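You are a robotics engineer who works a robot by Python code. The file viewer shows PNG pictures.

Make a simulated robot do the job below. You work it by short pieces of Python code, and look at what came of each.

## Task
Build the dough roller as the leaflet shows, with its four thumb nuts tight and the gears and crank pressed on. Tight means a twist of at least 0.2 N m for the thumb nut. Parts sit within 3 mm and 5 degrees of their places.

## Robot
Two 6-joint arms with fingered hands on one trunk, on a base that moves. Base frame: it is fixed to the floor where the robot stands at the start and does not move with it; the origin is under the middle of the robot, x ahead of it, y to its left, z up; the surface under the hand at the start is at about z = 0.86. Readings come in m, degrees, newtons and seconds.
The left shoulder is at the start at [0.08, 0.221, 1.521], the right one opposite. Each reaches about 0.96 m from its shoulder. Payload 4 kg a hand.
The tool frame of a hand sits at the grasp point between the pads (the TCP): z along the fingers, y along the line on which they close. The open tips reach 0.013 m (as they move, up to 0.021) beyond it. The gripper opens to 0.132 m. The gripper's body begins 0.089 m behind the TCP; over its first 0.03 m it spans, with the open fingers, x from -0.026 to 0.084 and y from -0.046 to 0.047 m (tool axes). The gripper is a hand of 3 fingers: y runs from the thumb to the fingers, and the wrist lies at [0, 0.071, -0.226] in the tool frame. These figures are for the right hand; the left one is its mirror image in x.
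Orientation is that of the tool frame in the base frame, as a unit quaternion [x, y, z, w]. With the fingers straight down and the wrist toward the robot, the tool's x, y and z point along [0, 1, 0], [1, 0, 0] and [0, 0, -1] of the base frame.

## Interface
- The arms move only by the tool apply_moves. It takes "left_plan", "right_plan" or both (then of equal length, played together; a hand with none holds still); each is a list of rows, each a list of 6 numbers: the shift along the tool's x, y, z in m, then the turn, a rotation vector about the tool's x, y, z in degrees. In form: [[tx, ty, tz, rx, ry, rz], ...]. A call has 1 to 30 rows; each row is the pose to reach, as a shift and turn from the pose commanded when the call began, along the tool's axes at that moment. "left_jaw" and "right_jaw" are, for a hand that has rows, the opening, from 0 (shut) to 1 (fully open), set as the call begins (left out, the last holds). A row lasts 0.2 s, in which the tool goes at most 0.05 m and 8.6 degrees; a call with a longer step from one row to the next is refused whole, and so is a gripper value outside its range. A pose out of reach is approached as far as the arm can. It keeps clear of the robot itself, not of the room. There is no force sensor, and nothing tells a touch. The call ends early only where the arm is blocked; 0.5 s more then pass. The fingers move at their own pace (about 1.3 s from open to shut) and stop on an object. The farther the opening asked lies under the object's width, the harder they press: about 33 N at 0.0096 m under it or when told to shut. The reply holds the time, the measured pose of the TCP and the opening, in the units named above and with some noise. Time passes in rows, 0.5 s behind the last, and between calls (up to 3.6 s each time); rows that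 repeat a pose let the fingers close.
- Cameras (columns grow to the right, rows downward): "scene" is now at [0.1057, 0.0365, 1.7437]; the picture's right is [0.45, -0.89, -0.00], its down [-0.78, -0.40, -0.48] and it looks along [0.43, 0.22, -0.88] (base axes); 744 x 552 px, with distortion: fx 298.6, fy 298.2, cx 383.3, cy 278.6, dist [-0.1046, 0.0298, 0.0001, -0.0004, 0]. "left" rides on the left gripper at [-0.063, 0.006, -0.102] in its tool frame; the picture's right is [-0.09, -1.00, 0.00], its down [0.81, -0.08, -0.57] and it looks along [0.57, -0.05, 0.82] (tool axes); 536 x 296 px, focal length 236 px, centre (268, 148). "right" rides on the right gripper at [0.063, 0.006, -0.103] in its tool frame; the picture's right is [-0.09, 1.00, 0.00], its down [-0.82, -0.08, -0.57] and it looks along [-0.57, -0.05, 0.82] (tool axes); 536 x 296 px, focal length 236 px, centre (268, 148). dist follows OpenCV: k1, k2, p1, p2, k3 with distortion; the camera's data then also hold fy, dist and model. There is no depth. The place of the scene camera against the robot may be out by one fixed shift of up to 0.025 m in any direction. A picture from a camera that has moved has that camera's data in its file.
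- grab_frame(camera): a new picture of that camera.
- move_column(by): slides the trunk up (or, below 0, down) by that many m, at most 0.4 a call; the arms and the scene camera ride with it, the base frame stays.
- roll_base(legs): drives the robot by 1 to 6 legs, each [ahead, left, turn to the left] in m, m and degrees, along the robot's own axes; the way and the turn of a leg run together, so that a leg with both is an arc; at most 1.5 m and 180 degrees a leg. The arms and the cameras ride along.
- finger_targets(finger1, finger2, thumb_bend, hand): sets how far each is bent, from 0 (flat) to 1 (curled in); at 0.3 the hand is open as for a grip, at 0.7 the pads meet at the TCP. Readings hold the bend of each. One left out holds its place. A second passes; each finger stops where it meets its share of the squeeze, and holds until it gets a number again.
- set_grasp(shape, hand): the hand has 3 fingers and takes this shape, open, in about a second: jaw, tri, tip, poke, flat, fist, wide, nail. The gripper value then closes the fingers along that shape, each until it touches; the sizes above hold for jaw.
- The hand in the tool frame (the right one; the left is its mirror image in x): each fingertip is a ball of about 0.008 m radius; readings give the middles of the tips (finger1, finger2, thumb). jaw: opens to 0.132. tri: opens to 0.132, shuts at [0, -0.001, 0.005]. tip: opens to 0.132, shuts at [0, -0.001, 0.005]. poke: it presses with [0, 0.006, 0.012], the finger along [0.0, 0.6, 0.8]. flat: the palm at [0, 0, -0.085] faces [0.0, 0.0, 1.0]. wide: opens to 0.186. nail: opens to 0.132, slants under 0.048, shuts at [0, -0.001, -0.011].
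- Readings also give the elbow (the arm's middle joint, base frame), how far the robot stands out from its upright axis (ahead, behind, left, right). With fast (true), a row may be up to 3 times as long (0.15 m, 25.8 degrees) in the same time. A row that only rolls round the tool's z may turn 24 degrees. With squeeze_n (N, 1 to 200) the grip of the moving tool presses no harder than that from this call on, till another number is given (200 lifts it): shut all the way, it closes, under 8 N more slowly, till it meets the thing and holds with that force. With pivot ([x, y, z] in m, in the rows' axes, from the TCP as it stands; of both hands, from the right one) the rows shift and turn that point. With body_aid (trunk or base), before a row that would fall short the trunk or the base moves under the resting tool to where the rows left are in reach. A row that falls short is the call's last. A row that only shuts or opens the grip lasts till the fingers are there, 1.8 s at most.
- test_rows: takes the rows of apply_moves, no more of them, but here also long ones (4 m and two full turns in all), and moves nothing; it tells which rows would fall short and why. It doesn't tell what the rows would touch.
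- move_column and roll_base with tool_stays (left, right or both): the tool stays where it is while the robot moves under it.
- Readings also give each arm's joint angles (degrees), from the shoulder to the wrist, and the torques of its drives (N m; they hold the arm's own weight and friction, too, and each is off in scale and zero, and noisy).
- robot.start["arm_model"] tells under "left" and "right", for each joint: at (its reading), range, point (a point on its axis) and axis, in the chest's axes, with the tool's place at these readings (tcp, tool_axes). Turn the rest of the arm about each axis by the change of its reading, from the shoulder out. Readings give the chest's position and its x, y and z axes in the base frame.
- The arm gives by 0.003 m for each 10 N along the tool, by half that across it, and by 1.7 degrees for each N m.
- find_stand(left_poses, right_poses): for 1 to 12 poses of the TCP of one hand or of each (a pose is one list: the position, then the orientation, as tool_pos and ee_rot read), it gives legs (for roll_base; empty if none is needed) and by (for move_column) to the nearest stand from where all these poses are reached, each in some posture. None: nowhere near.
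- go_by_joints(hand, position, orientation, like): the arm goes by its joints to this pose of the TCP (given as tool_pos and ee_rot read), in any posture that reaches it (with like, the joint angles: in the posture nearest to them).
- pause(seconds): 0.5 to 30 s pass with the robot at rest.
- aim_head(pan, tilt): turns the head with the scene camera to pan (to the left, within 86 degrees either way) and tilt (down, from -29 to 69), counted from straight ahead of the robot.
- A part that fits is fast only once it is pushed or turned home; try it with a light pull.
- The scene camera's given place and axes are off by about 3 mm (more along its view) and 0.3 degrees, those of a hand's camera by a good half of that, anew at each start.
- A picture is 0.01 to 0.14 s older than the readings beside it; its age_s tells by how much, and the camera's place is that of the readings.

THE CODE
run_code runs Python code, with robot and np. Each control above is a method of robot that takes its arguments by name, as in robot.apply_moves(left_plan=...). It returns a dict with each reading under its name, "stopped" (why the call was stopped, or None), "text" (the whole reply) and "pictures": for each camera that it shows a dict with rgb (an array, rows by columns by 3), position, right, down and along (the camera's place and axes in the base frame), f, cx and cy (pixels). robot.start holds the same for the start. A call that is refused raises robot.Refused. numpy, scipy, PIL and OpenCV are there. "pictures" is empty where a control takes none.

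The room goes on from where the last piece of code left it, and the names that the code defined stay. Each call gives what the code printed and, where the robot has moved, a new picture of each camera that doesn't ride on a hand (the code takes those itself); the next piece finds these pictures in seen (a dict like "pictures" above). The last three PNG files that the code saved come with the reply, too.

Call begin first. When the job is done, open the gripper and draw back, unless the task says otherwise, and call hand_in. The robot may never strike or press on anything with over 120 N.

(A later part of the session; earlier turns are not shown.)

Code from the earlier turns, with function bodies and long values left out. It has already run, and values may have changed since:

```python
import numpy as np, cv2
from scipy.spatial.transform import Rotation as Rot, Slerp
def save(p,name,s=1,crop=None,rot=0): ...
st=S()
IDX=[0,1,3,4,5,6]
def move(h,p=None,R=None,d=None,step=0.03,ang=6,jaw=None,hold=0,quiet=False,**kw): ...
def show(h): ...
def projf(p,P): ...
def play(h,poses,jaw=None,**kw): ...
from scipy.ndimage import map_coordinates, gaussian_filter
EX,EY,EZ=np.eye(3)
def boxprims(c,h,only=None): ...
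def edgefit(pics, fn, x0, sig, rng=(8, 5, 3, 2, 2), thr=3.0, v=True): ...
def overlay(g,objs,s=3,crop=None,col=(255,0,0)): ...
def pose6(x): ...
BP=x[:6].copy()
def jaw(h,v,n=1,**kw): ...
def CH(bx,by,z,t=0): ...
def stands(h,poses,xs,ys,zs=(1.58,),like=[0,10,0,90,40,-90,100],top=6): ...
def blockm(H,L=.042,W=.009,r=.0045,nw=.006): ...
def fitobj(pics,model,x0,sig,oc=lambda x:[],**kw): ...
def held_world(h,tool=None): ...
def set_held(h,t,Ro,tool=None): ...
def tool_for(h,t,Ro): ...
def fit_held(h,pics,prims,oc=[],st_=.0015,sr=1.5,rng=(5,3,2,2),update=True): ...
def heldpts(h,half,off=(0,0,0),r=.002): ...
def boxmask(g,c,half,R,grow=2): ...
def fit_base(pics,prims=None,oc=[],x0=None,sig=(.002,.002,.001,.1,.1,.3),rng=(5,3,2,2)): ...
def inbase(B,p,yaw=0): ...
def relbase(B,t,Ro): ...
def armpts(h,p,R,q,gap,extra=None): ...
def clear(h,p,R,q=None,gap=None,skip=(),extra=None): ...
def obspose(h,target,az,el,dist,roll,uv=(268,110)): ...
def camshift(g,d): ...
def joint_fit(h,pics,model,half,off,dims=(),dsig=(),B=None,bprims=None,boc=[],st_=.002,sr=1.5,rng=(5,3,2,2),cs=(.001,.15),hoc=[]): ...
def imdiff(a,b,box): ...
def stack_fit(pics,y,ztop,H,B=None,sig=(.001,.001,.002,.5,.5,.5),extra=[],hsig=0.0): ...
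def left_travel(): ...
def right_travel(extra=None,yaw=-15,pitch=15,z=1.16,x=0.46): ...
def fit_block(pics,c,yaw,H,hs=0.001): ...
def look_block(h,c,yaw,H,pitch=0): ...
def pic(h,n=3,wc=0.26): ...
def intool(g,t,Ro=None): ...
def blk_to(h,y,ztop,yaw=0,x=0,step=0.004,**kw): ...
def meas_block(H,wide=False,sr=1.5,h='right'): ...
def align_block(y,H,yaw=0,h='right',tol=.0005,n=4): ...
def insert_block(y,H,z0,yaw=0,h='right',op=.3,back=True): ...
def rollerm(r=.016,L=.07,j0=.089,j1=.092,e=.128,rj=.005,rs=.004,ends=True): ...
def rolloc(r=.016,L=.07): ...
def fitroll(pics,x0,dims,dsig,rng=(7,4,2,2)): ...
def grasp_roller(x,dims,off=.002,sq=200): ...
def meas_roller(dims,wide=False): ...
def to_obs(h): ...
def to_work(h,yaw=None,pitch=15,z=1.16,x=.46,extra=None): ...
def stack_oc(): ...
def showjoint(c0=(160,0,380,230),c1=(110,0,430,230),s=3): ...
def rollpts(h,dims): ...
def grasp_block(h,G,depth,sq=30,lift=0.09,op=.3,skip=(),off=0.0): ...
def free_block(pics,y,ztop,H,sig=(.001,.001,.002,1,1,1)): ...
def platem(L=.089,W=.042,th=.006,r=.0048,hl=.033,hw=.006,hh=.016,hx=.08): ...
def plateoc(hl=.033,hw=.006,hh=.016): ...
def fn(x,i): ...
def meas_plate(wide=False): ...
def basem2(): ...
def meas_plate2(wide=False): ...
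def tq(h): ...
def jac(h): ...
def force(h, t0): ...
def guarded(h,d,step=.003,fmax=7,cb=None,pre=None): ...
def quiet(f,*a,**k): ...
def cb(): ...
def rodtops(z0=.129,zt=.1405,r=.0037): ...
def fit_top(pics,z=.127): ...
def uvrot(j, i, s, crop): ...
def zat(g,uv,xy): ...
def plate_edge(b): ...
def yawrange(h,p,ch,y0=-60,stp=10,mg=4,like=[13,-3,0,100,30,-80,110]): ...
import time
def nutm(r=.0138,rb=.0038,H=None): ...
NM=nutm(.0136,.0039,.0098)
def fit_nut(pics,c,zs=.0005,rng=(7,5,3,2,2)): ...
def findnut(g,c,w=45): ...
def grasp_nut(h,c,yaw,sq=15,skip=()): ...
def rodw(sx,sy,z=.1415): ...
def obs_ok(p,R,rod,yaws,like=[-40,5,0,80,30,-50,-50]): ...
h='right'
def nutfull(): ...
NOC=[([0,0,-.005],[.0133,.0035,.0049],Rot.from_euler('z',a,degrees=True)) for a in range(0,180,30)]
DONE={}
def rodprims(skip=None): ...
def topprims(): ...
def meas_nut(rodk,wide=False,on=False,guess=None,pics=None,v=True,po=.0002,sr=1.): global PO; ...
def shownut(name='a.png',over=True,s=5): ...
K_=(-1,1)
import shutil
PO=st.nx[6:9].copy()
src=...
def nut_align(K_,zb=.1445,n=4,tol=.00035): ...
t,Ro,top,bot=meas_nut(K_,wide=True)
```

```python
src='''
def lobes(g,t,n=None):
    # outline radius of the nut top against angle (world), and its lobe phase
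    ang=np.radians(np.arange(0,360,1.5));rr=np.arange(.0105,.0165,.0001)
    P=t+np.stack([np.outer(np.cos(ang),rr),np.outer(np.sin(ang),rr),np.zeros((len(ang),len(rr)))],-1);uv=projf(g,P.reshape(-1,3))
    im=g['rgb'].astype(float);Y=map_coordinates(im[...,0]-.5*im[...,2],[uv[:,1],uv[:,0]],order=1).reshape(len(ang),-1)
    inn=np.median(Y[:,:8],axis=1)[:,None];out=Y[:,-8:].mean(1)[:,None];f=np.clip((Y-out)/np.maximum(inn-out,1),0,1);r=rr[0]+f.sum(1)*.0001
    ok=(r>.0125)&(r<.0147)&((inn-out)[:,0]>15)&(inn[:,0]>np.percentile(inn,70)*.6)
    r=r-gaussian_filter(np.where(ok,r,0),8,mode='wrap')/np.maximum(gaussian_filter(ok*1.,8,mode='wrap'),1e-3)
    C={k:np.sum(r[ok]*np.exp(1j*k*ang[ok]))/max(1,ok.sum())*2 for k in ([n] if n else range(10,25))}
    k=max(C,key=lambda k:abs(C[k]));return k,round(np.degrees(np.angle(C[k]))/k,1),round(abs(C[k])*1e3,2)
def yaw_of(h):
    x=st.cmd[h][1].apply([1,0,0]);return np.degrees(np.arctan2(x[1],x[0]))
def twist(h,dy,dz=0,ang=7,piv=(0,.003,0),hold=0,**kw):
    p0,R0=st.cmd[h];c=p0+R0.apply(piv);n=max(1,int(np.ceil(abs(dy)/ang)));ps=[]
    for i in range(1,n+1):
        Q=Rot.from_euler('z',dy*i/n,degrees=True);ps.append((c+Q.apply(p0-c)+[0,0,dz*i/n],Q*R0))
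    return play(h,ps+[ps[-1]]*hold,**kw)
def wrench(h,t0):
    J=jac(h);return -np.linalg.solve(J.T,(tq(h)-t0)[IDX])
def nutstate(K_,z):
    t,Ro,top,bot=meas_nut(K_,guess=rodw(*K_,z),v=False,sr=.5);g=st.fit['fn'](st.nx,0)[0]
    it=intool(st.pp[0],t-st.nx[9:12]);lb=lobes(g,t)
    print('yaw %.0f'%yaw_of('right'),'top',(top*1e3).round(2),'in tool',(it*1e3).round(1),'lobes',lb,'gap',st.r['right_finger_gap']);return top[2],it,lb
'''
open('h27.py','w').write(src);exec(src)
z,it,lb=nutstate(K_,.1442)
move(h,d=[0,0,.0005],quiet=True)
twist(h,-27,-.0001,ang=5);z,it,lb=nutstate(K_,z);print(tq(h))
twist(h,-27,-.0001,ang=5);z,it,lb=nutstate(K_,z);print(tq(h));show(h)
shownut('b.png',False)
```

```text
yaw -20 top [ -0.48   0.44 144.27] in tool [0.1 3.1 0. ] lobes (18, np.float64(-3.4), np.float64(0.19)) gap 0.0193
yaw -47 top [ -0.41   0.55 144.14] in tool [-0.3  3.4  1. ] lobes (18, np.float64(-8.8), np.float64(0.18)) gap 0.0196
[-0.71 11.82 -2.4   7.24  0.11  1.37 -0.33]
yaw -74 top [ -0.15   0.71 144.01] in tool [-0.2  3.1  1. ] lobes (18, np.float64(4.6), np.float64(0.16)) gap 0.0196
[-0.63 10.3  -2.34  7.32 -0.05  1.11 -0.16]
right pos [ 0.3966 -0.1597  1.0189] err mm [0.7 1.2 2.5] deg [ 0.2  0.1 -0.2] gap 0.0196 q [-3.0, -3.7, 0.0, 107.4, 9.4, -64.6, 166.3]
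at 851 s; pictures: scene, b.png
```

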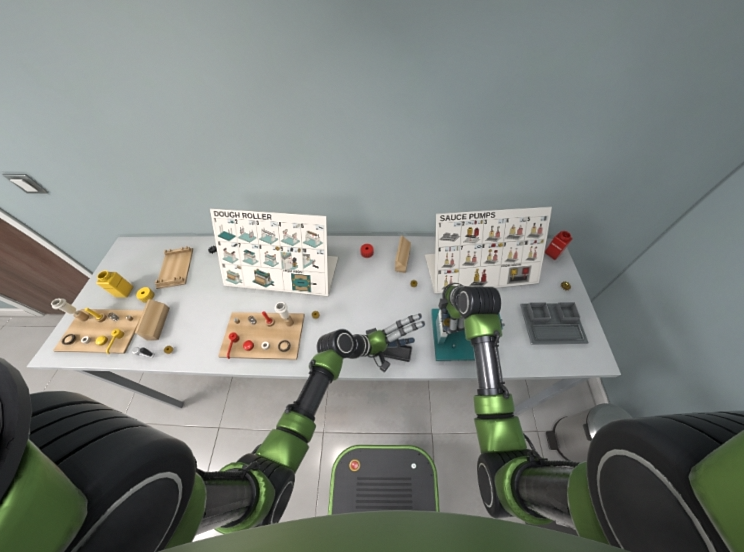

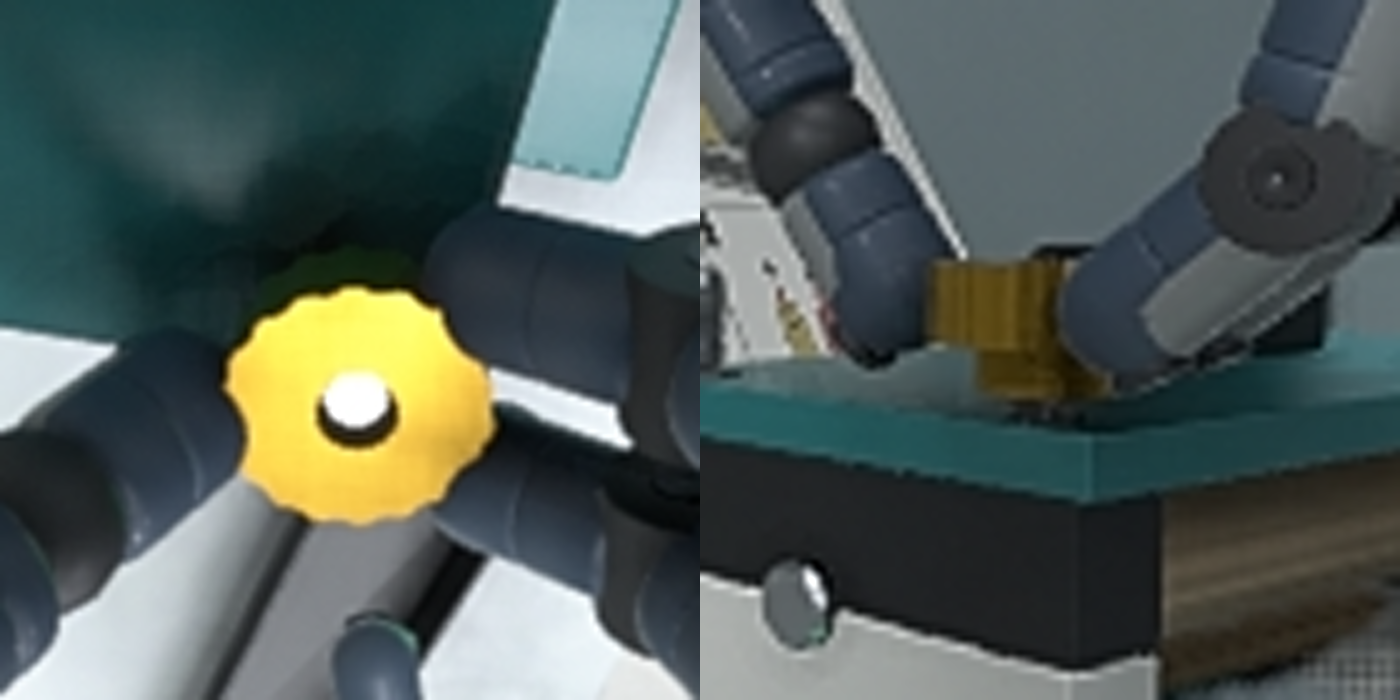

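```python
src='''
NT2=np.array([0,.003,.0012])
def regrip(K_,z,y0,sq=15,op=.27):
    h='right';jaw(h,op)
    twist(h,y0-yaw_of(h),ang=10)
    z,it,lb=nutstate(K_,z);d=it-NT2;assert np.linalg.norm(d)<.005
    if np.linalg.norm(d)>.0005: move(h,d=st.cmd[h][1].apply(d),quiet=True)
    jaw(h,0,squeeze_n=sq);return z,lb
def stroke(K_,z,y0,n=3,dy=-28,sq=15,pitch=.00125):
    z,lb=regrip(K_,z,y0,sq);tot=0;turned=[]
    for i in range(n):
        twist('right',dy,pitch*dy/360,ang=7);z,it,l2=nutstate(K_,z)
        slip=((l2[1]-lb[1])-dy+10)%20-10;turned.append(round(float(slip),1));lb=l2
    print('  slip mod 20:',turned,'tq',tq('right'));return z,turned
'''
open('h28.py','w').write(src);exec(src)
t_=time.time()
for k in range(3):
    z,sl=stroke(K_,z,9)
shownut('b.png',False);print(time.time()-t_)
```

```text
yaw 9 top [ -0.54  -0.27 144.05] in tool [-0.7  3.7 -1.2] lobes (18, np.float64(3.7), np.float64(0.2)) gap 0.0351
yaw -19 top [ -0.52   0.35 144.02] in tool [0.3 2.8 0.3] lobes (18, np.float64(-3.1), np.float64(0.17)) gap 0.0192
yaw -47 top [ -0.45   0.59 143.85] in tool [-0.5  2.3  1.6] lobes (18, np.float64(9.5), np.float64(0.18)) gap 0.0191
yaw -75 top [ -0.57   0.46 143.79] in tool [-0.3  2.4  1.2] lobes (18, np.float64(1.2), np.float64(0.17)) gap 0.0192
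  slip mod 20: [1.2, 0.6, -0.3] tq [-0.63 12.75 -2.29  9.09  0.02  1.52 -0.15]
yaw 9 top [ -0.63  -0.12 143.82] in tool [-0.2  2.7  1. ] lobes (18, np.float64(1.0), np.float64(0.23)) gap 0.0367
yaw -19 top [ -0.54   0.29 143.71] in tool [0.6 2.7 0.5] lobes (18, np.float64(-7.7), np.float64(0.17)) gap 0.0203
yaw -47 top [ -0.43   0.62 143.51] in tool [-0.1  2.3  1.5] lobes (10, np.float64(-15.3), np.float64(0.16)) gap 0.0203
yaw -75 top [ -0.64   0.62 143.25] in tool [-0.2  3.   1.6] lobes (18, np.float64(-4.5), np.float64(0.21)) gap 0.0203
  slip mod 20: [-0.7, 0.4, -1.2] tq [ 0.51 14.13 -2.3   9.63 -0.41  1.85 -0.37]
yaw 9 top [ -0.59  -0.01 143.39] in tool [-0.   2.6  1.2] lobes (18, np.float64(-3.7), np.float64(0.18)) gap 0.0362
yaw -19 top [ -0.6    0.41 143.23] in tool [0.2 3.1 0.5] lobes (18, np.float64(-6.5), np.float64(0.21)) gap 0.019
yaw -47 top [ -0.33   0.77 143.16] in tool [-0.3  2.2  1.6] lobes (18, np.float64(5.2), np.float64(0.15)) gap 0.0182
yaw -75 top [ -0.42   0.68 143.07] in tool [-0.6  2.5  1.4] lobes (18, np.float64(-1.7), np.float64(0.18)) gap 0.0191
  slip mod 20: [5.2, -0.3, 1.1] tq [ 0.52 10.67 -2.36  7.98 -0.48  0.72 -0.31]
100.36999177932739
at 881 s; pictures: scene, b.png
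```

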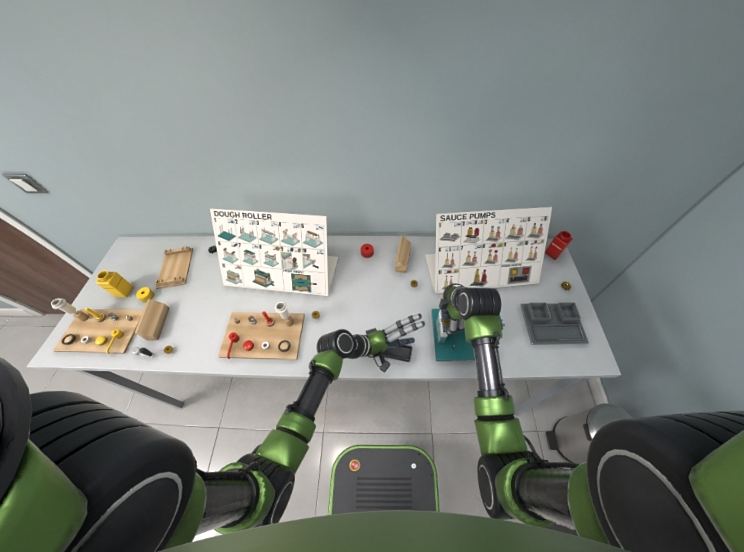

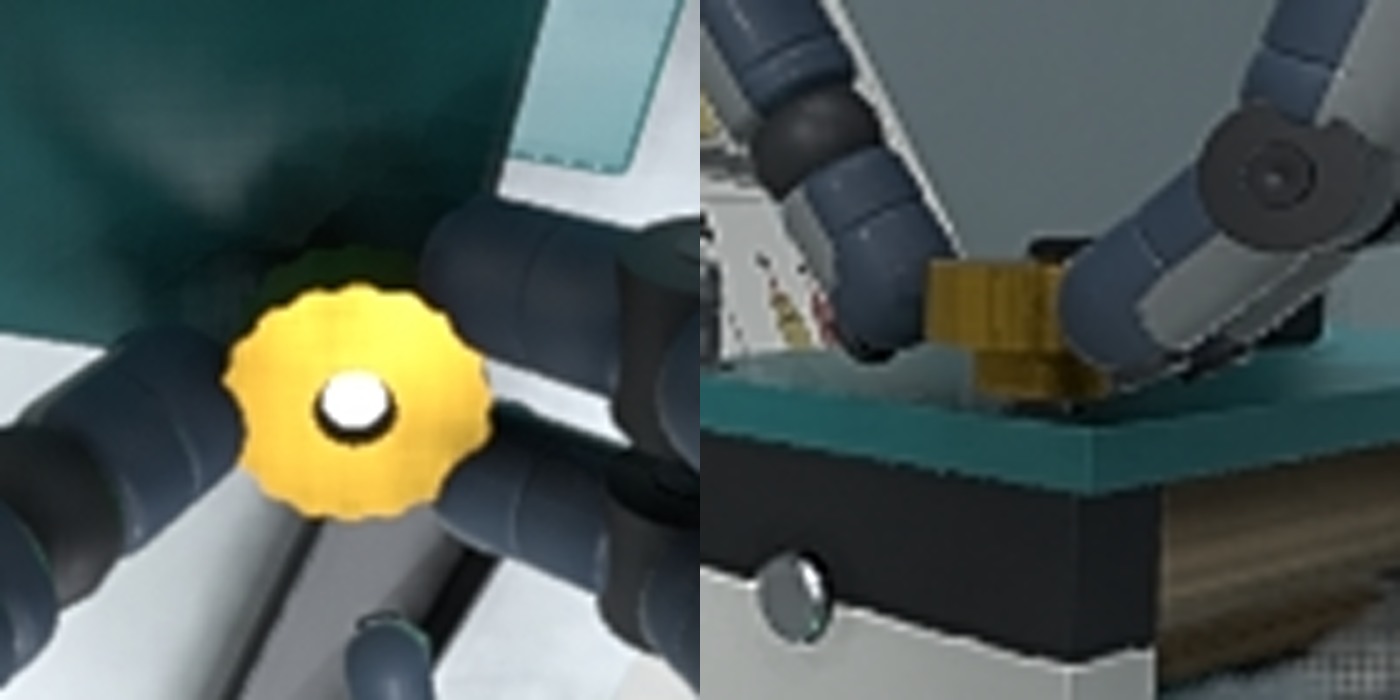

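```python
src=open('h27.py').read().replace('lb=lobes(g,t)','lb=tuple(float(v) for v in lobes(g,t,18))');open('h27.py','w').write(src);exec(src)
for k in range(6):
    if z<.1417: break
    z,sl=stroke(K_,z,9,n=1,dy=-84)
shownut('b.png',False)
```

```text
yaw 9 top [ -0.73  -0.13 143.11] in tool [0.1 2.4 1.1] lobes (18.0, -1.4, 0.21) gap 0.0342
yaw -75 top [ -0.21   0.62 142.8 ] in tool [0.4 2.8 1.8] lobes (18.0, -4.1, 0.13) gap 0.0175
  slip mod 20: [1.3] tq [ 0.54 13.97 -2.39  9.12 -0.44  1.41 -0.37]
yaw 9 top [ -0.66  -0.19 142.84] in tool [-0.   3.4  1.1] lobes (18.0, -3.3, 0.18) gap 0.036
yaw -75 top [ -0.41   0.59 142.53] in tool [0.  3.  1.6] lobes (18.0, -7.5, 0.2) gap 0.0208
  slip mod 20: [-0.2] tq [ 0.5  13.06 -2.37  9.88 -0.39  1.26 -0.3 ]
yaw 9 top [ -0.59  -0.07 142.52] in tool [0.3 2.8 0.9] lobes (18.0, -7.3, 0.18) gap 0.0357
yaw -75 top [ -0.61   0.7  142.21] in tool [-0.8  2.5  1.4] lobes (18.0, -6.6, 0.21) gap 0.0187
  slip mod 20: [4.7] tq [ 0.24 13.06 -2.29  9.28  0.12  0.77 -0.2 ]
yaw 9 top [ -0.58  -0.19 142.25] in tool [-0.6  3.3  1.1] lobes (18.0, -7.0, 0.19) gap 0.0351
yaw -75 top [ -0.38   0.8  141.97] in tool [-0.3  2.2  1.3] lobes (18.0, -9.5, 0.2) gap 0.02
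  slip mod 20: [1.5] tq [ 0.58 10.8  -2.21  8.59 -0.51  0.83 -0.33]
yaw 9 top [ -0.73  -0.2  141.97] in tool [0.1 3.2 1. ] lobes (18.0, -9.2, 0.2) gap 0.036
yaw -75 top [ -0.39   0.78 141.62] in tool [-0.3  2.2  1.5] lobes (18.0, 8.0, 0.21) gap 0.0181
  slip mod 20: [1.2] tq [ 0.63 10.77 -2.37  8.3  -0.51  0.85 -0.32]
at 925 s; pictures: scene, b.png
```

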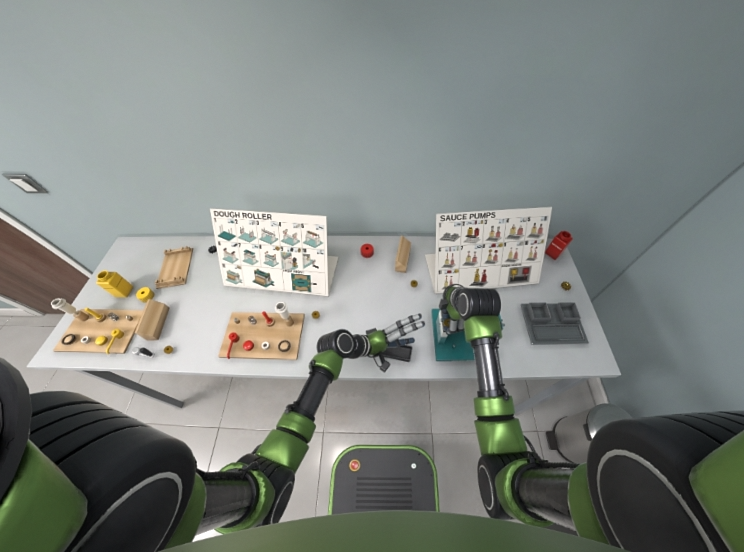

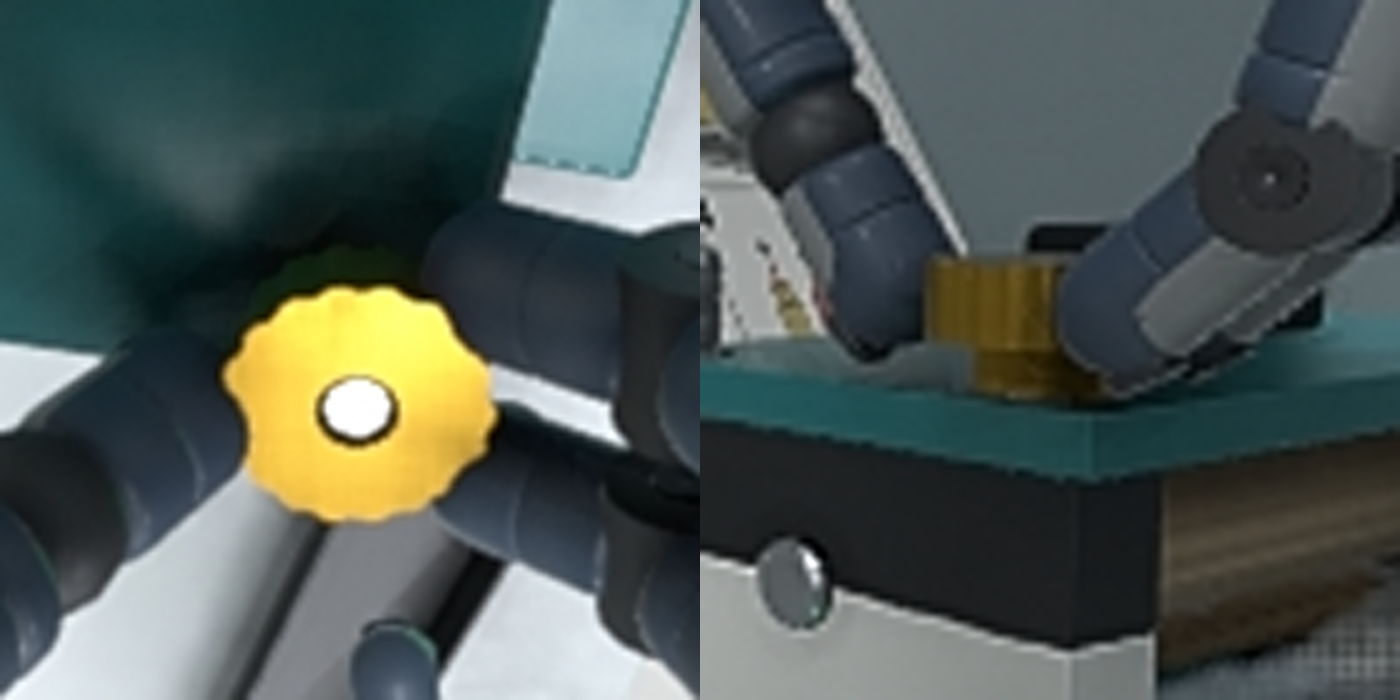

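```python
src='''
TB={}
def baseline(K_,y0,n=12,dy=-7):
    h='right';jaw(h,.27);twist(h,y0-yaw_of(h),ang=10);T_=[]
    for i in range(n): twist(h,dy,ang=7);T_.append(tq(h))
    T_=np.array(T_);k=np.arange(n);return np.array([np.polyval(np.polyfit(k[1:],T_[1:,j],3),k) for j in range(7)]).T,T_
def wrench2(h,t0,sg=np.array([.5,.5,.3,.06,.06,.04])):
    # wrench on the hand at the nut axis; ridge on the poorly seen tilting moments
    J=jac(h);d=(tq(h)-t0)[IDX];A=-J.T/sg[:,None];pr=np.array([8,8,8,.12,.12,2.])
    return np.linalg.solve(A.T@A+np.diag(1/pr**2),A.T@(d/sg))
def fine(K_,z,y0,sq=15,n=12,dy=-7,mmax=.5,every=1):
    h='right';z,lb=regrip(K_,z,y0,sq);turned=0;M=[]
    for i in range(n):
        twist(h,dy,.00125*dy/360*0,ang=7);w=wrench2(h,TB[K_][i]);w1=wrench(h,TB[K_][i])
        g=pic(h,2);c=fit_nut([g],st.cmd[h][0]+st.cmd[h][1].apply(NT2),.0015,rng=(4,2,2));l2=lobes(g,c,18)
        d=(l2[1]-lb[1]+14)%20-14;turned+=d;lb=l2;M.append(w[5])
        print('  hand %4d nut %6.1f  Mz %.2f (%.2f) F'%(dy*(i+1),turned,w[5],w1[5]),w[:3].round(1),w[3:5].round(2),'gap',st.r['right_finger_gap'])
        if w[5]>mmax or dy*(i+1)-turned<-16: break
    z,it,lb=nutstate(K_,z);return z,M,turned
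'''
open('h29.py','w').write(src);exec(src)
TB[K_],T_=baseline(K_,9);print((T_-TB[K_]).std(0));print(T_)
z,M,tn=fine(K_,z,9)
```

```text
[0.2071 0.4157 0.0319 0.1925 0.0358 0.0177 0.0204]
[[ 0.11 13.94 -2.33  7.47  0.35  0.19 -0.15]
 [-0.03 13.52 -2.33  7.63  0.31  0.27 -0.19]
 [-0.34 13.07 -2.33  7.26  0.33  0.33 -0.17]
 [-0.66 12.45 -2.36  7.67  0.29  0.37 -0.13]
 [ 0.15 13.08 -2.39  7.36  0.39  0.43 -0.18]
 [-0.62 11.56 -2.36  7.73  0.26  0.44 -0.13]
 [-0.66 11.13 -2.35  7.9   0.21  0.52 -0.15]
 [-0.78 12.16 -2.43  7.4   0.19  0.57 -0.14]
 [-0.68 10.63 -2.31  7.8   0.16  0.61 -0.13]
 [-0.69 10.29 -2.29  7.88  0.12  0.67 -0.14]
 [-0.69 10.09 -2.33  7.41  0.08  0.69 -0.14]
 [-0.75 10.09 -2.3   7.81  0.01  0.72 -0.14]]
yaw 9 top [ -0.62   0.09 141.61] in tool [0.  2.7 0.6] lobes (18.0, 8.0, 0.22) gap 0.0345
  hand   -7 nut   -6.8  Mz 0.01 (-0.10) F [ 1.2 -0.8 -3.5] [ 0.03 -0.04] gap 0.0188
  hand  -14 nut  -15.2  Mz 0.04 (-0.00) F [-0.1 -1.5 -3.7] [ 0.03 -0.02] gap 0.0192
  hand  -21 nut  -21.5  Mz -0.02 (-0.19) F [ 0.4 -0.7 -3.6] [ 0.05 -0.07] gap 0.0193
  hand  -28 nut  -28.5  Mz 0.06 (0.14) F [ 0.3 -1.5 -3.3] [0.06 0.01] gap 0.0184
  hand  -35 nut  -34.9  Mz 0.08 (0.14) F [-0.7 -1.  -4.2] [ 0.06 -0.  ] gap 0.0179
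  hand  -42 nut  -41.6  Mz 0.09 (0.06) F [-2.3 -1.1 -3.3] [ 0.04 -0.04] gap 0.0179
  hand  -49 nut  -48.8  Mz -0.06 (-0.45) F [-2.   0.4 -3.8] [-0.06 -0.14] gap 0.0177
  hand  -56 nut  -54.4  Mz 0.09 (0.04) F [-3.1  0.7 -5.1] [ 0.02 -0.04] gap 0.0181
  hand  -63 nut  -61.2  Mz 0.05 (-0.04) F [-3.1  0.7 -4.8] [ 0.   -0.05] gap 0.0181
  hand  -70 nut  -68.0  Mz 0.05 (-0.09) F [-3.8  1.8 -6.6] [-0.01 -0.08] gap 0.0181
  hand  -77 nut  -75.4  Mz 0.06 (-0.04) F [-4.   2.  -7.1] [-0.   -0.08] gap 0.0181
  hand  -84 nut  -82.4  Mz 0.01 (-0.11) F [-4.3  2.1 -5.6] [-0.02 -0.08] gap 0.0181
yaw -75 top [ -0.22   0.78 141.37] in tool [-0.4  2.7  2.3] lobes (18.0, 4.9, 0.16) gap 0.0181
at 951 s; pictures: scene
```

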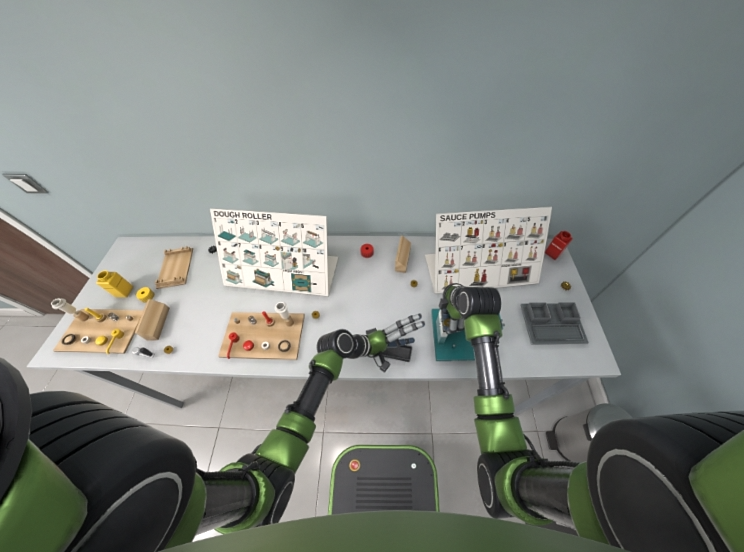

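```python
z,M,tn=fine(K_,z,9)
if max(M)<.2: z,M,tn=fine(K_,z,9)
shownut('b.png',False)
```

```text
yaw 9 top [ -0.68  -0.08 141.31] in tool [-0.6  2.7  2.5] lobes (18.0, 4.6, 0.21) gap 0.0363
  hand   -7 nut   -3.5  Mz 0.05 (0.02) F [ 0.9 -0.  -0.6] [ 0.05 -0.02] gap 0.0199
  hand  -14 nut  -10.4  Mz 0.04 (0.03) F [ 1.   0.6 -1.3] [ 0.02 -0.01] gap 0.02
  hand  -21 nut  -16.7  Mz 0.04 (0.08) F [ 0.6  0.7 -1.1] [-0.    0.01] gap 0.0197
  hand  -28 nut  -24.4  Mz -0.01 (0.09) F [ 0.6  0.4 -1.2] [-0.    0.04] gap 0.02
  hand  -35 nut  -31.1  Mz 0.03 (0.11) F [ 0.7  0.6 -1.3] [0.02 0.02] gap 0.0203
  hand  -42 nut  -37.2  Mz 0.00 (0.09) F [ 1.2  0.9 -1.4] [0.01 0.03] gap 0.0203
  hand  -49 nut  -44.4  Mz -0.01 (0.09) F [ 1.6  0.6 -1.5] [0.01 0.04] gap 0.0204
  hand  -56 nut  -50.2  Mz 0.02 (0.10) F [ 0.9  0.3 -1.2] [0.   0.04] gap 0.0204
  hand  -63 nut  -57.0  Mz 0.02 (0.09) F [ 1.3  0.5 -1.2] [-0.    0.05] gap 0.0204
  hand  -70 nut  -63.4  Mz 0.04 (0.05) F [ 0.7  2.  -1.2] [-0.01  0.03] gap 0.0203
  hand  -77 nut  -69.9  Mz 0.03 (-0.03) F [-0.2  1.8 -0.7] [-0.02 -0.  ] gap 0.0193
  hand  -84 nut  -76.5  Mz 0.02 (-0.01) F [ 0.7  1.9 -2. ] [-0.01  0.01] gap 0.0203
yaw -75 top [ -0.45   0.68 141.07] in tool [-0.2  2.5  1. ] lobes (18.0, 7.8, 0.18) gap 0.0203
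yaw 9 top [ -0.45  -0.06 140.98] in tool [0.3 3.4 0.7] lobes (18.0, 7.4, 0.22) gap 0.0363
  hand   -7 nut   -5.5  Mz 0.08 (0.05) F [ 0.4 -1.4 -0.5] [ 0.03 -0.02] gap 0.0196
  hand  -14 nut  -13.2  Mz 0.07 (-0.03) F [-0.6  0.3 -1.8] [ 0.   -0.03] gap 0.0188
  hand  -21 nut  -19.4  Mz 0.02 (0.03) F [ 0.1 -0.7 -1.1] [ 0.02 -0.  ] gap 0.0183
  hand  -28 nut  -26.3  Mz 0.01 (0.02) F [ 0.7  0.3 -1.7] [-0.05  0.02] gap 0.0183
  hand  -35 nut  -33.5  Mz 0.06 (0.08) F [-1.6  0.5 -1.7] [ 0.03 -0.  ] gap 0.0182
  hand  -42 nut  -39.8  Mz 0.03 (0.09) F [-0.2  0.6 -1.6] [0.02 0.02] gap 0.0182
  hand  -49 nut  -47.1  Mz 0.04 (-0.01) F [-1.6  0.2 -1. ] [-0.   -0.02] gap 0.0182
  hand  -56 nut  -53.4  Mz 0.05 (-0.07) F [-2.9  0.3 -0.8] [-0.   -0.06] gap 0.0182
  hand  -63 nut  -60.8  Mz 0.04 (0.01) F [-2.6  0.3 -3.2] [ 0.   -0.02] gap 0.0182
  hand  -70 nut  -66.7  Mz 0.02 (-0.04) F [-3.   0.5 -1.9] [-0.01 -0.02] gap 0.0182
  hand  -77 nut  -74.0  Mz 0.03 (-0.02) F [-1.7  0.3 -1.8] [-0.   -0.04] gap 0.0181
  hand  -84 nut  -81.4  Mz 0.01 (-0.07) F [-3.2  0.1 -2.1] [ 0.   -0.12] gap 0.0181
yaw -75 top [ -0.03   0.72 140.81] in tool [-0.5  2.5  1.5] lobes (18.0, 5.5, 0.19) gap 0.0181
at 980 s; pictures: scene, b.png
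```

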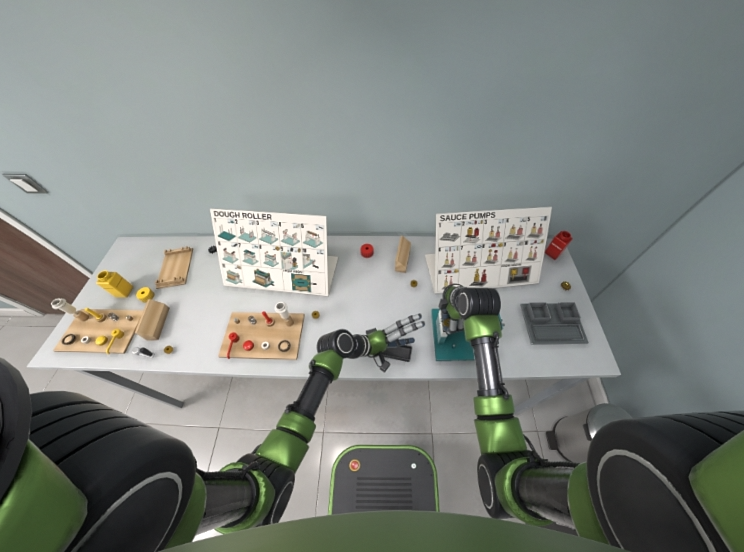

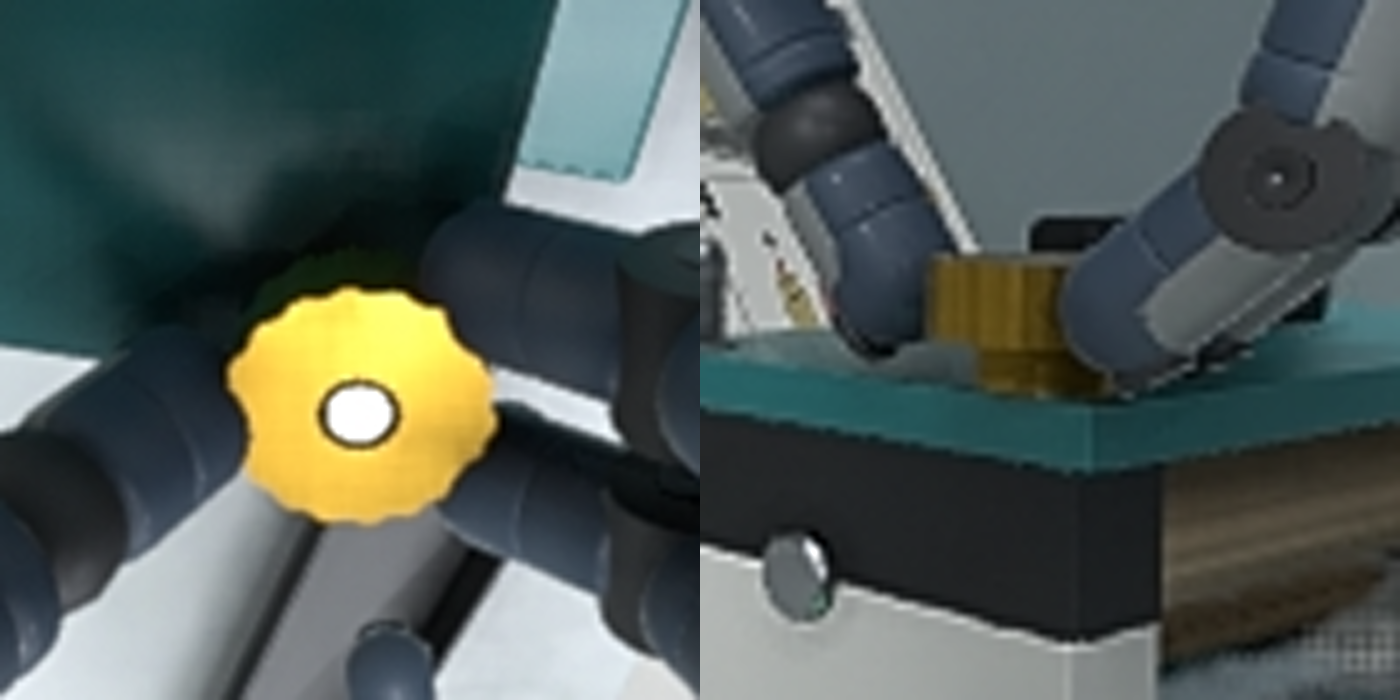

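```python
z,M,tn=fine(K_,z,9)
shownut('b.png',False)
```

```text
yaw 9 top [ -0.39  -0.16 140.77] in tool [-0.1  3.2  1.6] lobes (18.0, 5.3, 0.19) gap 0.0356
  hand   -7 nut   -6.7  Mz 0.05 (-0.04) F [ 0.5 -1.4 -3.7] [ 0.03 -0.03] gap 0.0206
  hand  -14 nut  -14.7  Mz 0.07 (-0.05) F [-0.6 -1.2 -4.4] [ 0.06 -0.05] gap 0.0197
  hand  -21 nut  -19.9  Mz 0.02 (-0.17) F [-1.4 -1.3 -2.3] [ 0.01 -0.07] gap 0.0193
  hand  -28 nut  -27.1  Mz 0.13 (0.10) F [-2.4 -1.4 -3.5] [ 0.06 -0.03] gap 0.0193
  hand  -35 nut  -33.1  Mz 0.14 (0.11) F [-3.1 -0.9 -3.8] [ 0.06 -0.03] gap 0.019
  hand  -42 nut  -40.1  Mz 0.06 (-0.06) F [-2.7  0.5 -4.6] [ 0.02 -0.06] gap 0.0193
  hand  -49 nut  -47.0  Mz 0.09 (0.04) F [-3.5  0.2 -4. ] [ 0.03 -0.04] gap 0.0193
  hand  -56 nut  -53.6  Mz 0.09 (0.04) F [-3.1  0.1 -4.3] [ 0.02 -0.04] gap 0.0193
  hand  -63 nut  -61.0  Mz 0.10 (0.08) F [-3.9 -0.3 -4.1] [ 0.02 -0.03] gap 0.0193
  hand  -70 nut  -67.6  Mz 0.09 (0.02) F [-3.9  0.1 -4.2] [ 0.   -0.05] gap 0.0193
  hand  -77 nut  -75.2  Mz -0.00 (-0.32) F [-4.7  0.4 -4.4] [-0.06 -0.17] gap 0.0193
  hand  -84 nut  -82.0  Mz 0.07 (0.02) F [-4.5 -0.2 -4.7] [ 0.   -0.07] gap 0.019
yaw -75 top [  0.02   0.58 140.57] in tool [-0.5  2.9  2.5] lobes (18.0, 4.0, 0.16) gap 0.019
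at 994 s; pictures: scene, b.png
```

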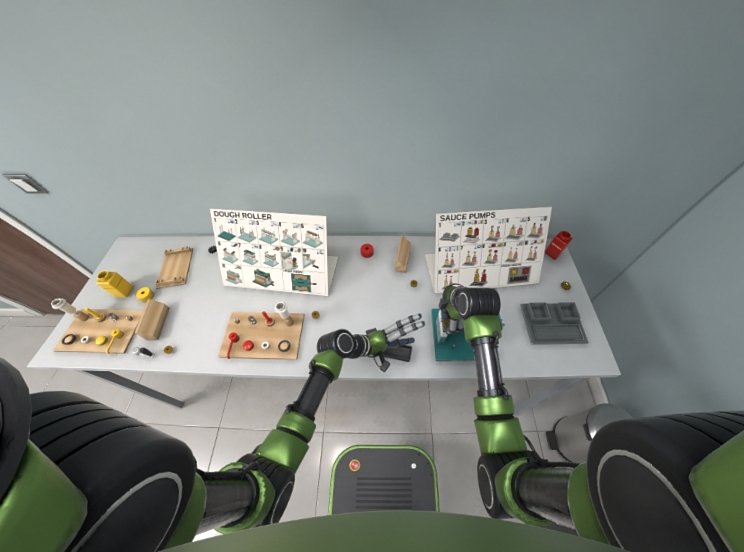

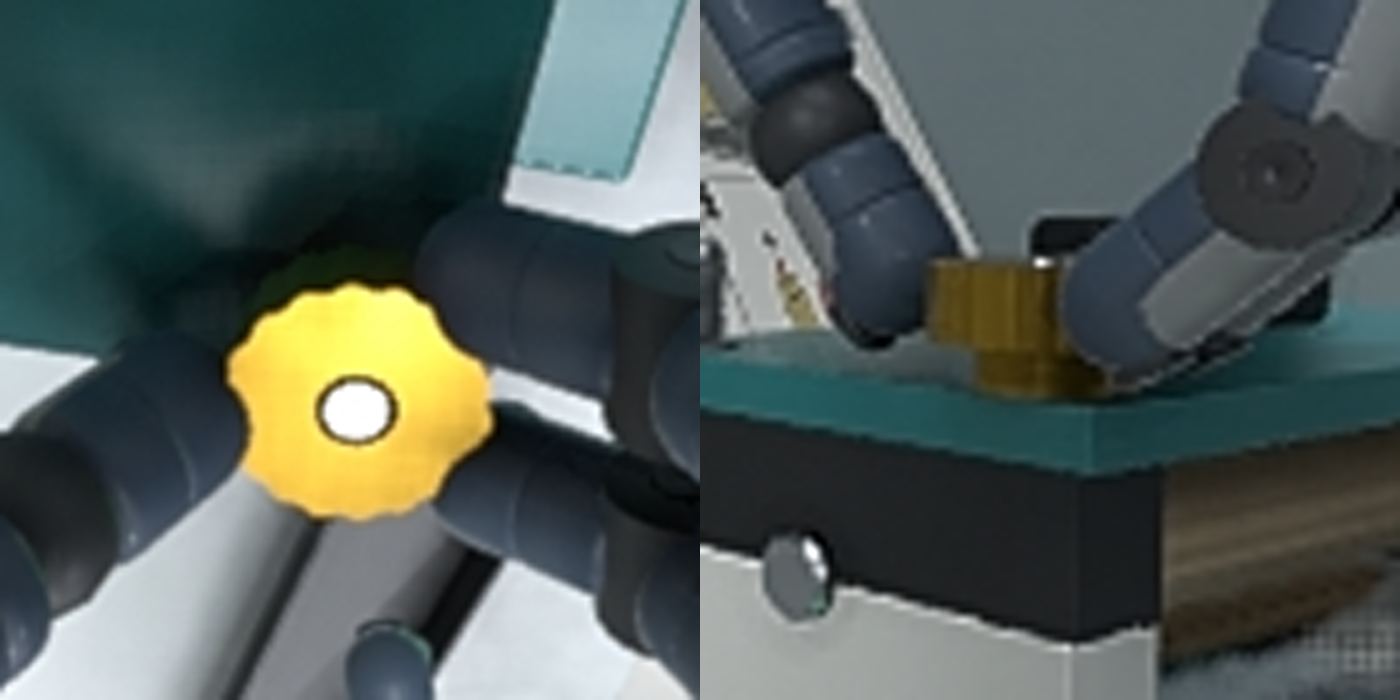

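```python
z,M,tn=fine(K_,z,9)
shownut('b.png',False)
```

```text
yaw 9 top [ -0.32  -0.26 140.6 ] in tool [-0.4  3.2  2.2] lobes (18.0, 2.9, 0.21) gap 0.0351
  hand   -7 nut   -3.8  Mz 0.05 (0.02) F [ 1.9  0.6 -1.7] [ 0.   -0.01] gap 0.02
  hand  -14 nut  -11.2  Mz -0.05 (-0.20) F [ 1.3  0.5 -2.8] [-0.   -0.05] gap 0.0198
  hand  -21 nut  -18.2  Mz 0.05 (0.07) F [ 0.6  0.6 -3.6] [ 0.05 -0.01] gap 0.019
  hand  -28 nut  -24.8  Mz 0.04 (0.10) F [ 0.7 -0.2 -3.2] [0.06 0.  ] gap 0.0179
  hand  -35 nut  -30.8  Mz -0.04 (-0.27) F [ 1.5  0.7 -4.5] [-0.01 -0.09] gap 0.019
  hand  -42 nut  -36.4  Mz 0.04 (0.07) F [ 0.7  0.8 -4.2] [ 0.02 -0.01] gap 0.019
  hand  -49 nut  -42.9  Mz 0.07 (0.12) F [ 0.6  0.3 -4. ] [0.02 0.  ] gap 0.019
  hand  -56 nut  -48.6  Mz 0.04 (0.04) F [ 1.   0.4 -4.4] [ 0.01 -0.01] gap 0.019
  hand  -63 nut  -55.2  Mz 0.01 (-0.14) F [ 0.3 -1.  -4.6] [ 0.02 -0.11] gap 0.019
  hand  -70 nut  -60.6  Mz 0.05 (-0.04) F [-0.3 -1.3 -4.6] [ 0.02 -0.1 ] gap 0.019
  hand  -77 nut  -65.7  Mz 0.10 (0.10) F [-0.7 -1.8 -4.5] [ 0.02 -0.04] gap 0.019
  hand  -84 nut  -71.6  Mz 0.07 (0.02) F [ 0.1 -1.8 -5.1] [ 0.01 -0.11] gap 0.019
yaw -75 top [ -0.21   0.75 140.47] in tool [-1.9  3.4  1.6] lobes (18.0, -9.5, 0.12) gap 0.019
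at 1010 s; pictures: scene, b.png
```

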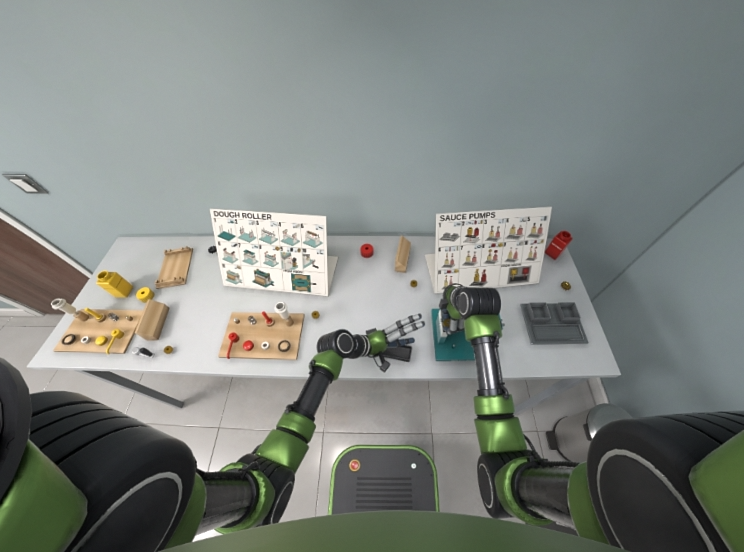

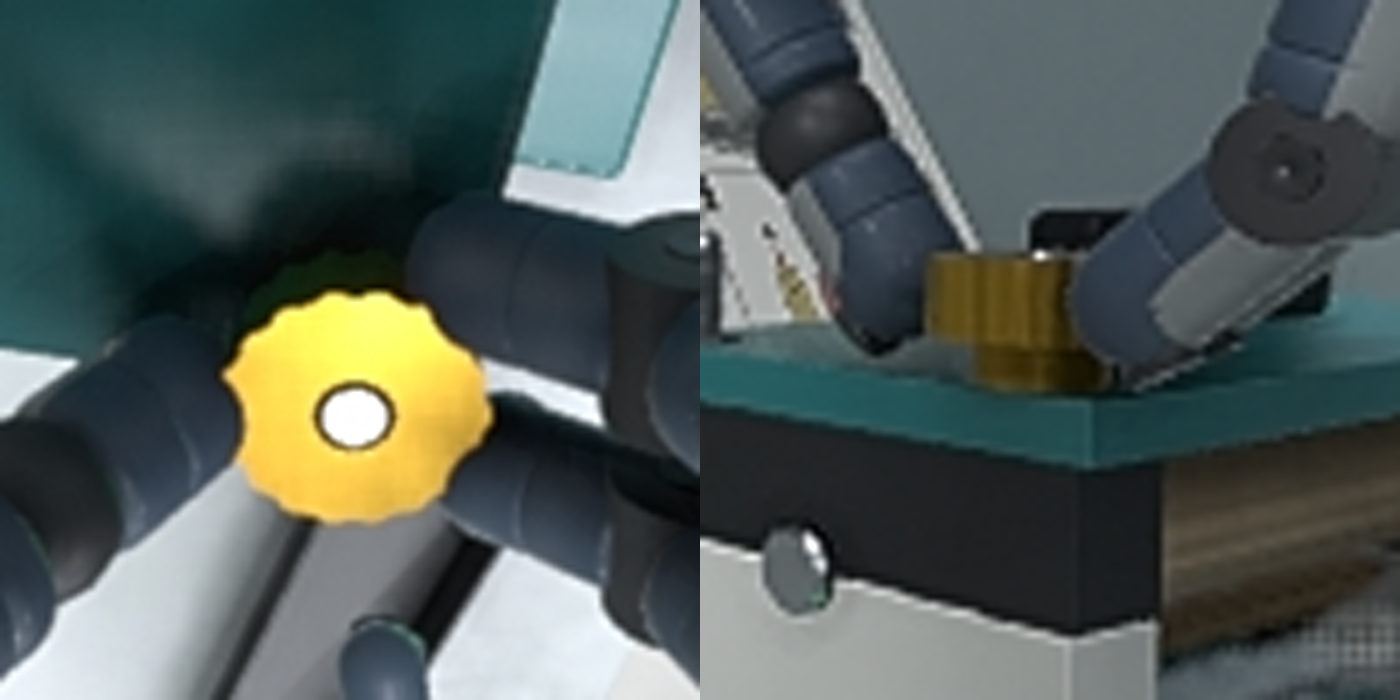

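```python
z,M,tn=fine(K_,z,9,sq=30)
shownut('b.png',False)
```

```text
yaw 9 top [ -0.23   0.02 140.46] in tool [-0.7  2.8  1.1] lobes (18.0, -9.8, 0.2) gap 0.0353
  hand   -7 nut   -3.7  Mz 0.16 (-0.19) F [-2.2  1.5 -8.2] [ 0.02 -0.11] gap 0.0192
  hand  -14 nut   -9.4  Mz 0.16 (-0.38) F [-4.2  1.  -5.9] [ 0.05 -0.19] gap 0.0192
  hand  -21 nut  -16.8  Mz 0.13 (-0.25) F [-1.8  1.3 -8.4] [-0.   -0.13] gap 0.0192
  hand  -28 nut  -23.4  Mz 0.20 (0.06) F [-3.1  1.  -5.2] [ 0.04 -0.06] gap 0.0192
  hand  -35 nut  -29.8  Mz 0.20 (0.03) F [-3.4  0.8 -5.8] [ 0.03 -0.08] gap 0.0192
  hand  -42 nut  -37.0  Mz 0.22 (0.10) F [-3.5  1.  -7.4] [ 0.03 -0.06] gap 0.0196
  hand  -49 nut  -44.1  Mz 0.19 (0.04) F [-3.4  1.5 -5.7] [ 0.01 -0.07] gap 0.0196
  hand  -56 nut  -50.1  Mz 0.22 (0.08) F [-3.6  2.2 -7. ] [-0.   -0.06] gap 0.0196
  hand  -63 nut  -56.7  Mz 0.23 (0.09) F [-3.6  2.  -7.4] [-0.01 -0.07] gap 0.0196
  hand  -70 nut  -63.3  Mz 0.22 (0.09) F [-3.9  2.1 -7.1] [-0.02 -0.07] gap 0.0194
  hand  -77 nut  -64.9  Mz -0.00 (-0.26) F [-1.5  1.7 -5.5] [-0.08 -0.06] gap 0.0193
  hand  -84 nut  -66.2  Mz 0.09 (0.09) F [-1.6 -1.5 -4.7] [ 0.01 -0.04] gap 0.0184
yaw -75 top [ -0.17   0.69 140.41] in tool [-2.8  2.9  1.1] lobes (18.0, 4.2, 0.18) gap 0.0184
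at 1025 s; pictures: scene, b.png
```

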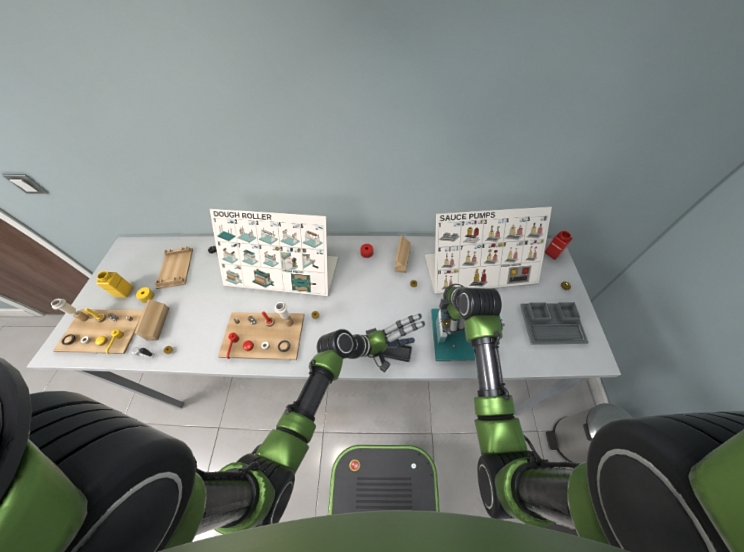

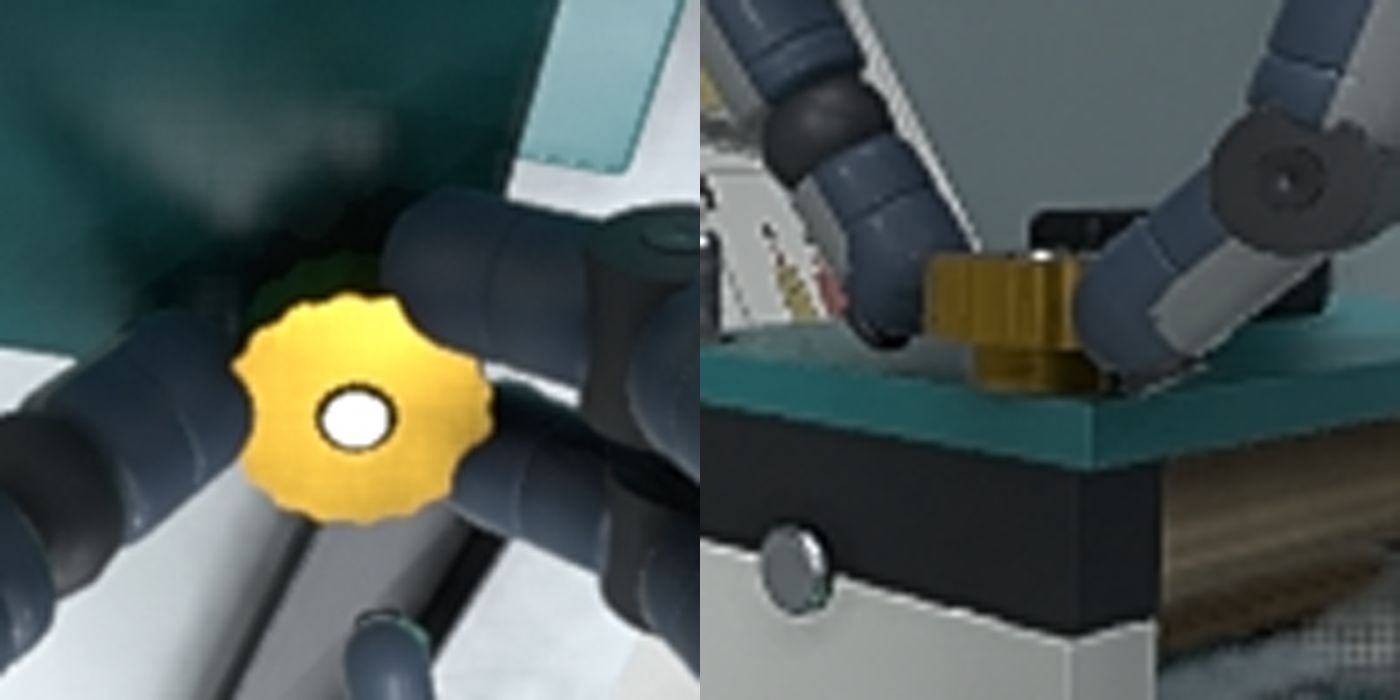

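```python
NT2=np.array([0.0005,.003,-.0012])
z,M,tn=fine(K_,z,9,sq=200,n=8,mmax=.42)
print(st.r['right_fingertips']);shownut('b.png',False)
```

```text
yaw 9 top [ -0.27  -0.19 140.31] in tool [-1.   3.   2.4] lobes (18.0, 5.6, 0.24) gap 0.0359
  hand   -7 nut   -4.1  Mz 0.17 (0.17) F [ 2.5  3.6 -1.3] [-0.07  0.  ] gap 0.0141
  hand  -14 nut  -10.9  Mz 0.17 (0.18) F [ 2.4  3.6 -1.6] [-0.02  0.  ] gap 0.014
  hand  -21 nut  -17.3  Mz 0.21 (0.29) F [ 2.3  2.2 -0.8] [-0.02  0.03] gap 0.0135
  hand  -28 nut  -22.1  Mz 0.17 (0.35) F [ 4.3  3.3 -0.6] [-0.02  0.06] gap 0.0137
  hand  -35 nut  -27.5  Mz 0.22 (0.34) F [ 3.7  2.2 -1.1] [-0.02  0.05] gap 0.0137
  hand  -42 nut  -39.9  Mz -0.12 (0.34) F [7.6 2.  2.8] [-0.05  0.21] gap 0.0127
  hand  -49 nut  -36.7  Mz -0.17 (0.06) F [10.   5.2  0.9] [-0.08  0.16] gap 0.0114
  hand  -56 nut  -49.1  Mz -0.09 (-0.17) F [ 4.2 10.5  1.5] [-0.11  0.07] gap 0.0084
yaw -47 top [ -0.55  -0.59 140.45] in tool [ 3.   8.  -0.6] lobes (18.0, -6.9, 0.25) gap 0.0084
[[0.012, -0.0085, -0.0061], [-0.0129, 0.0103, 0.0048], [0.0001, -0.0072, 0.001]]
at 1036 s; pictures: scene, b.png
```

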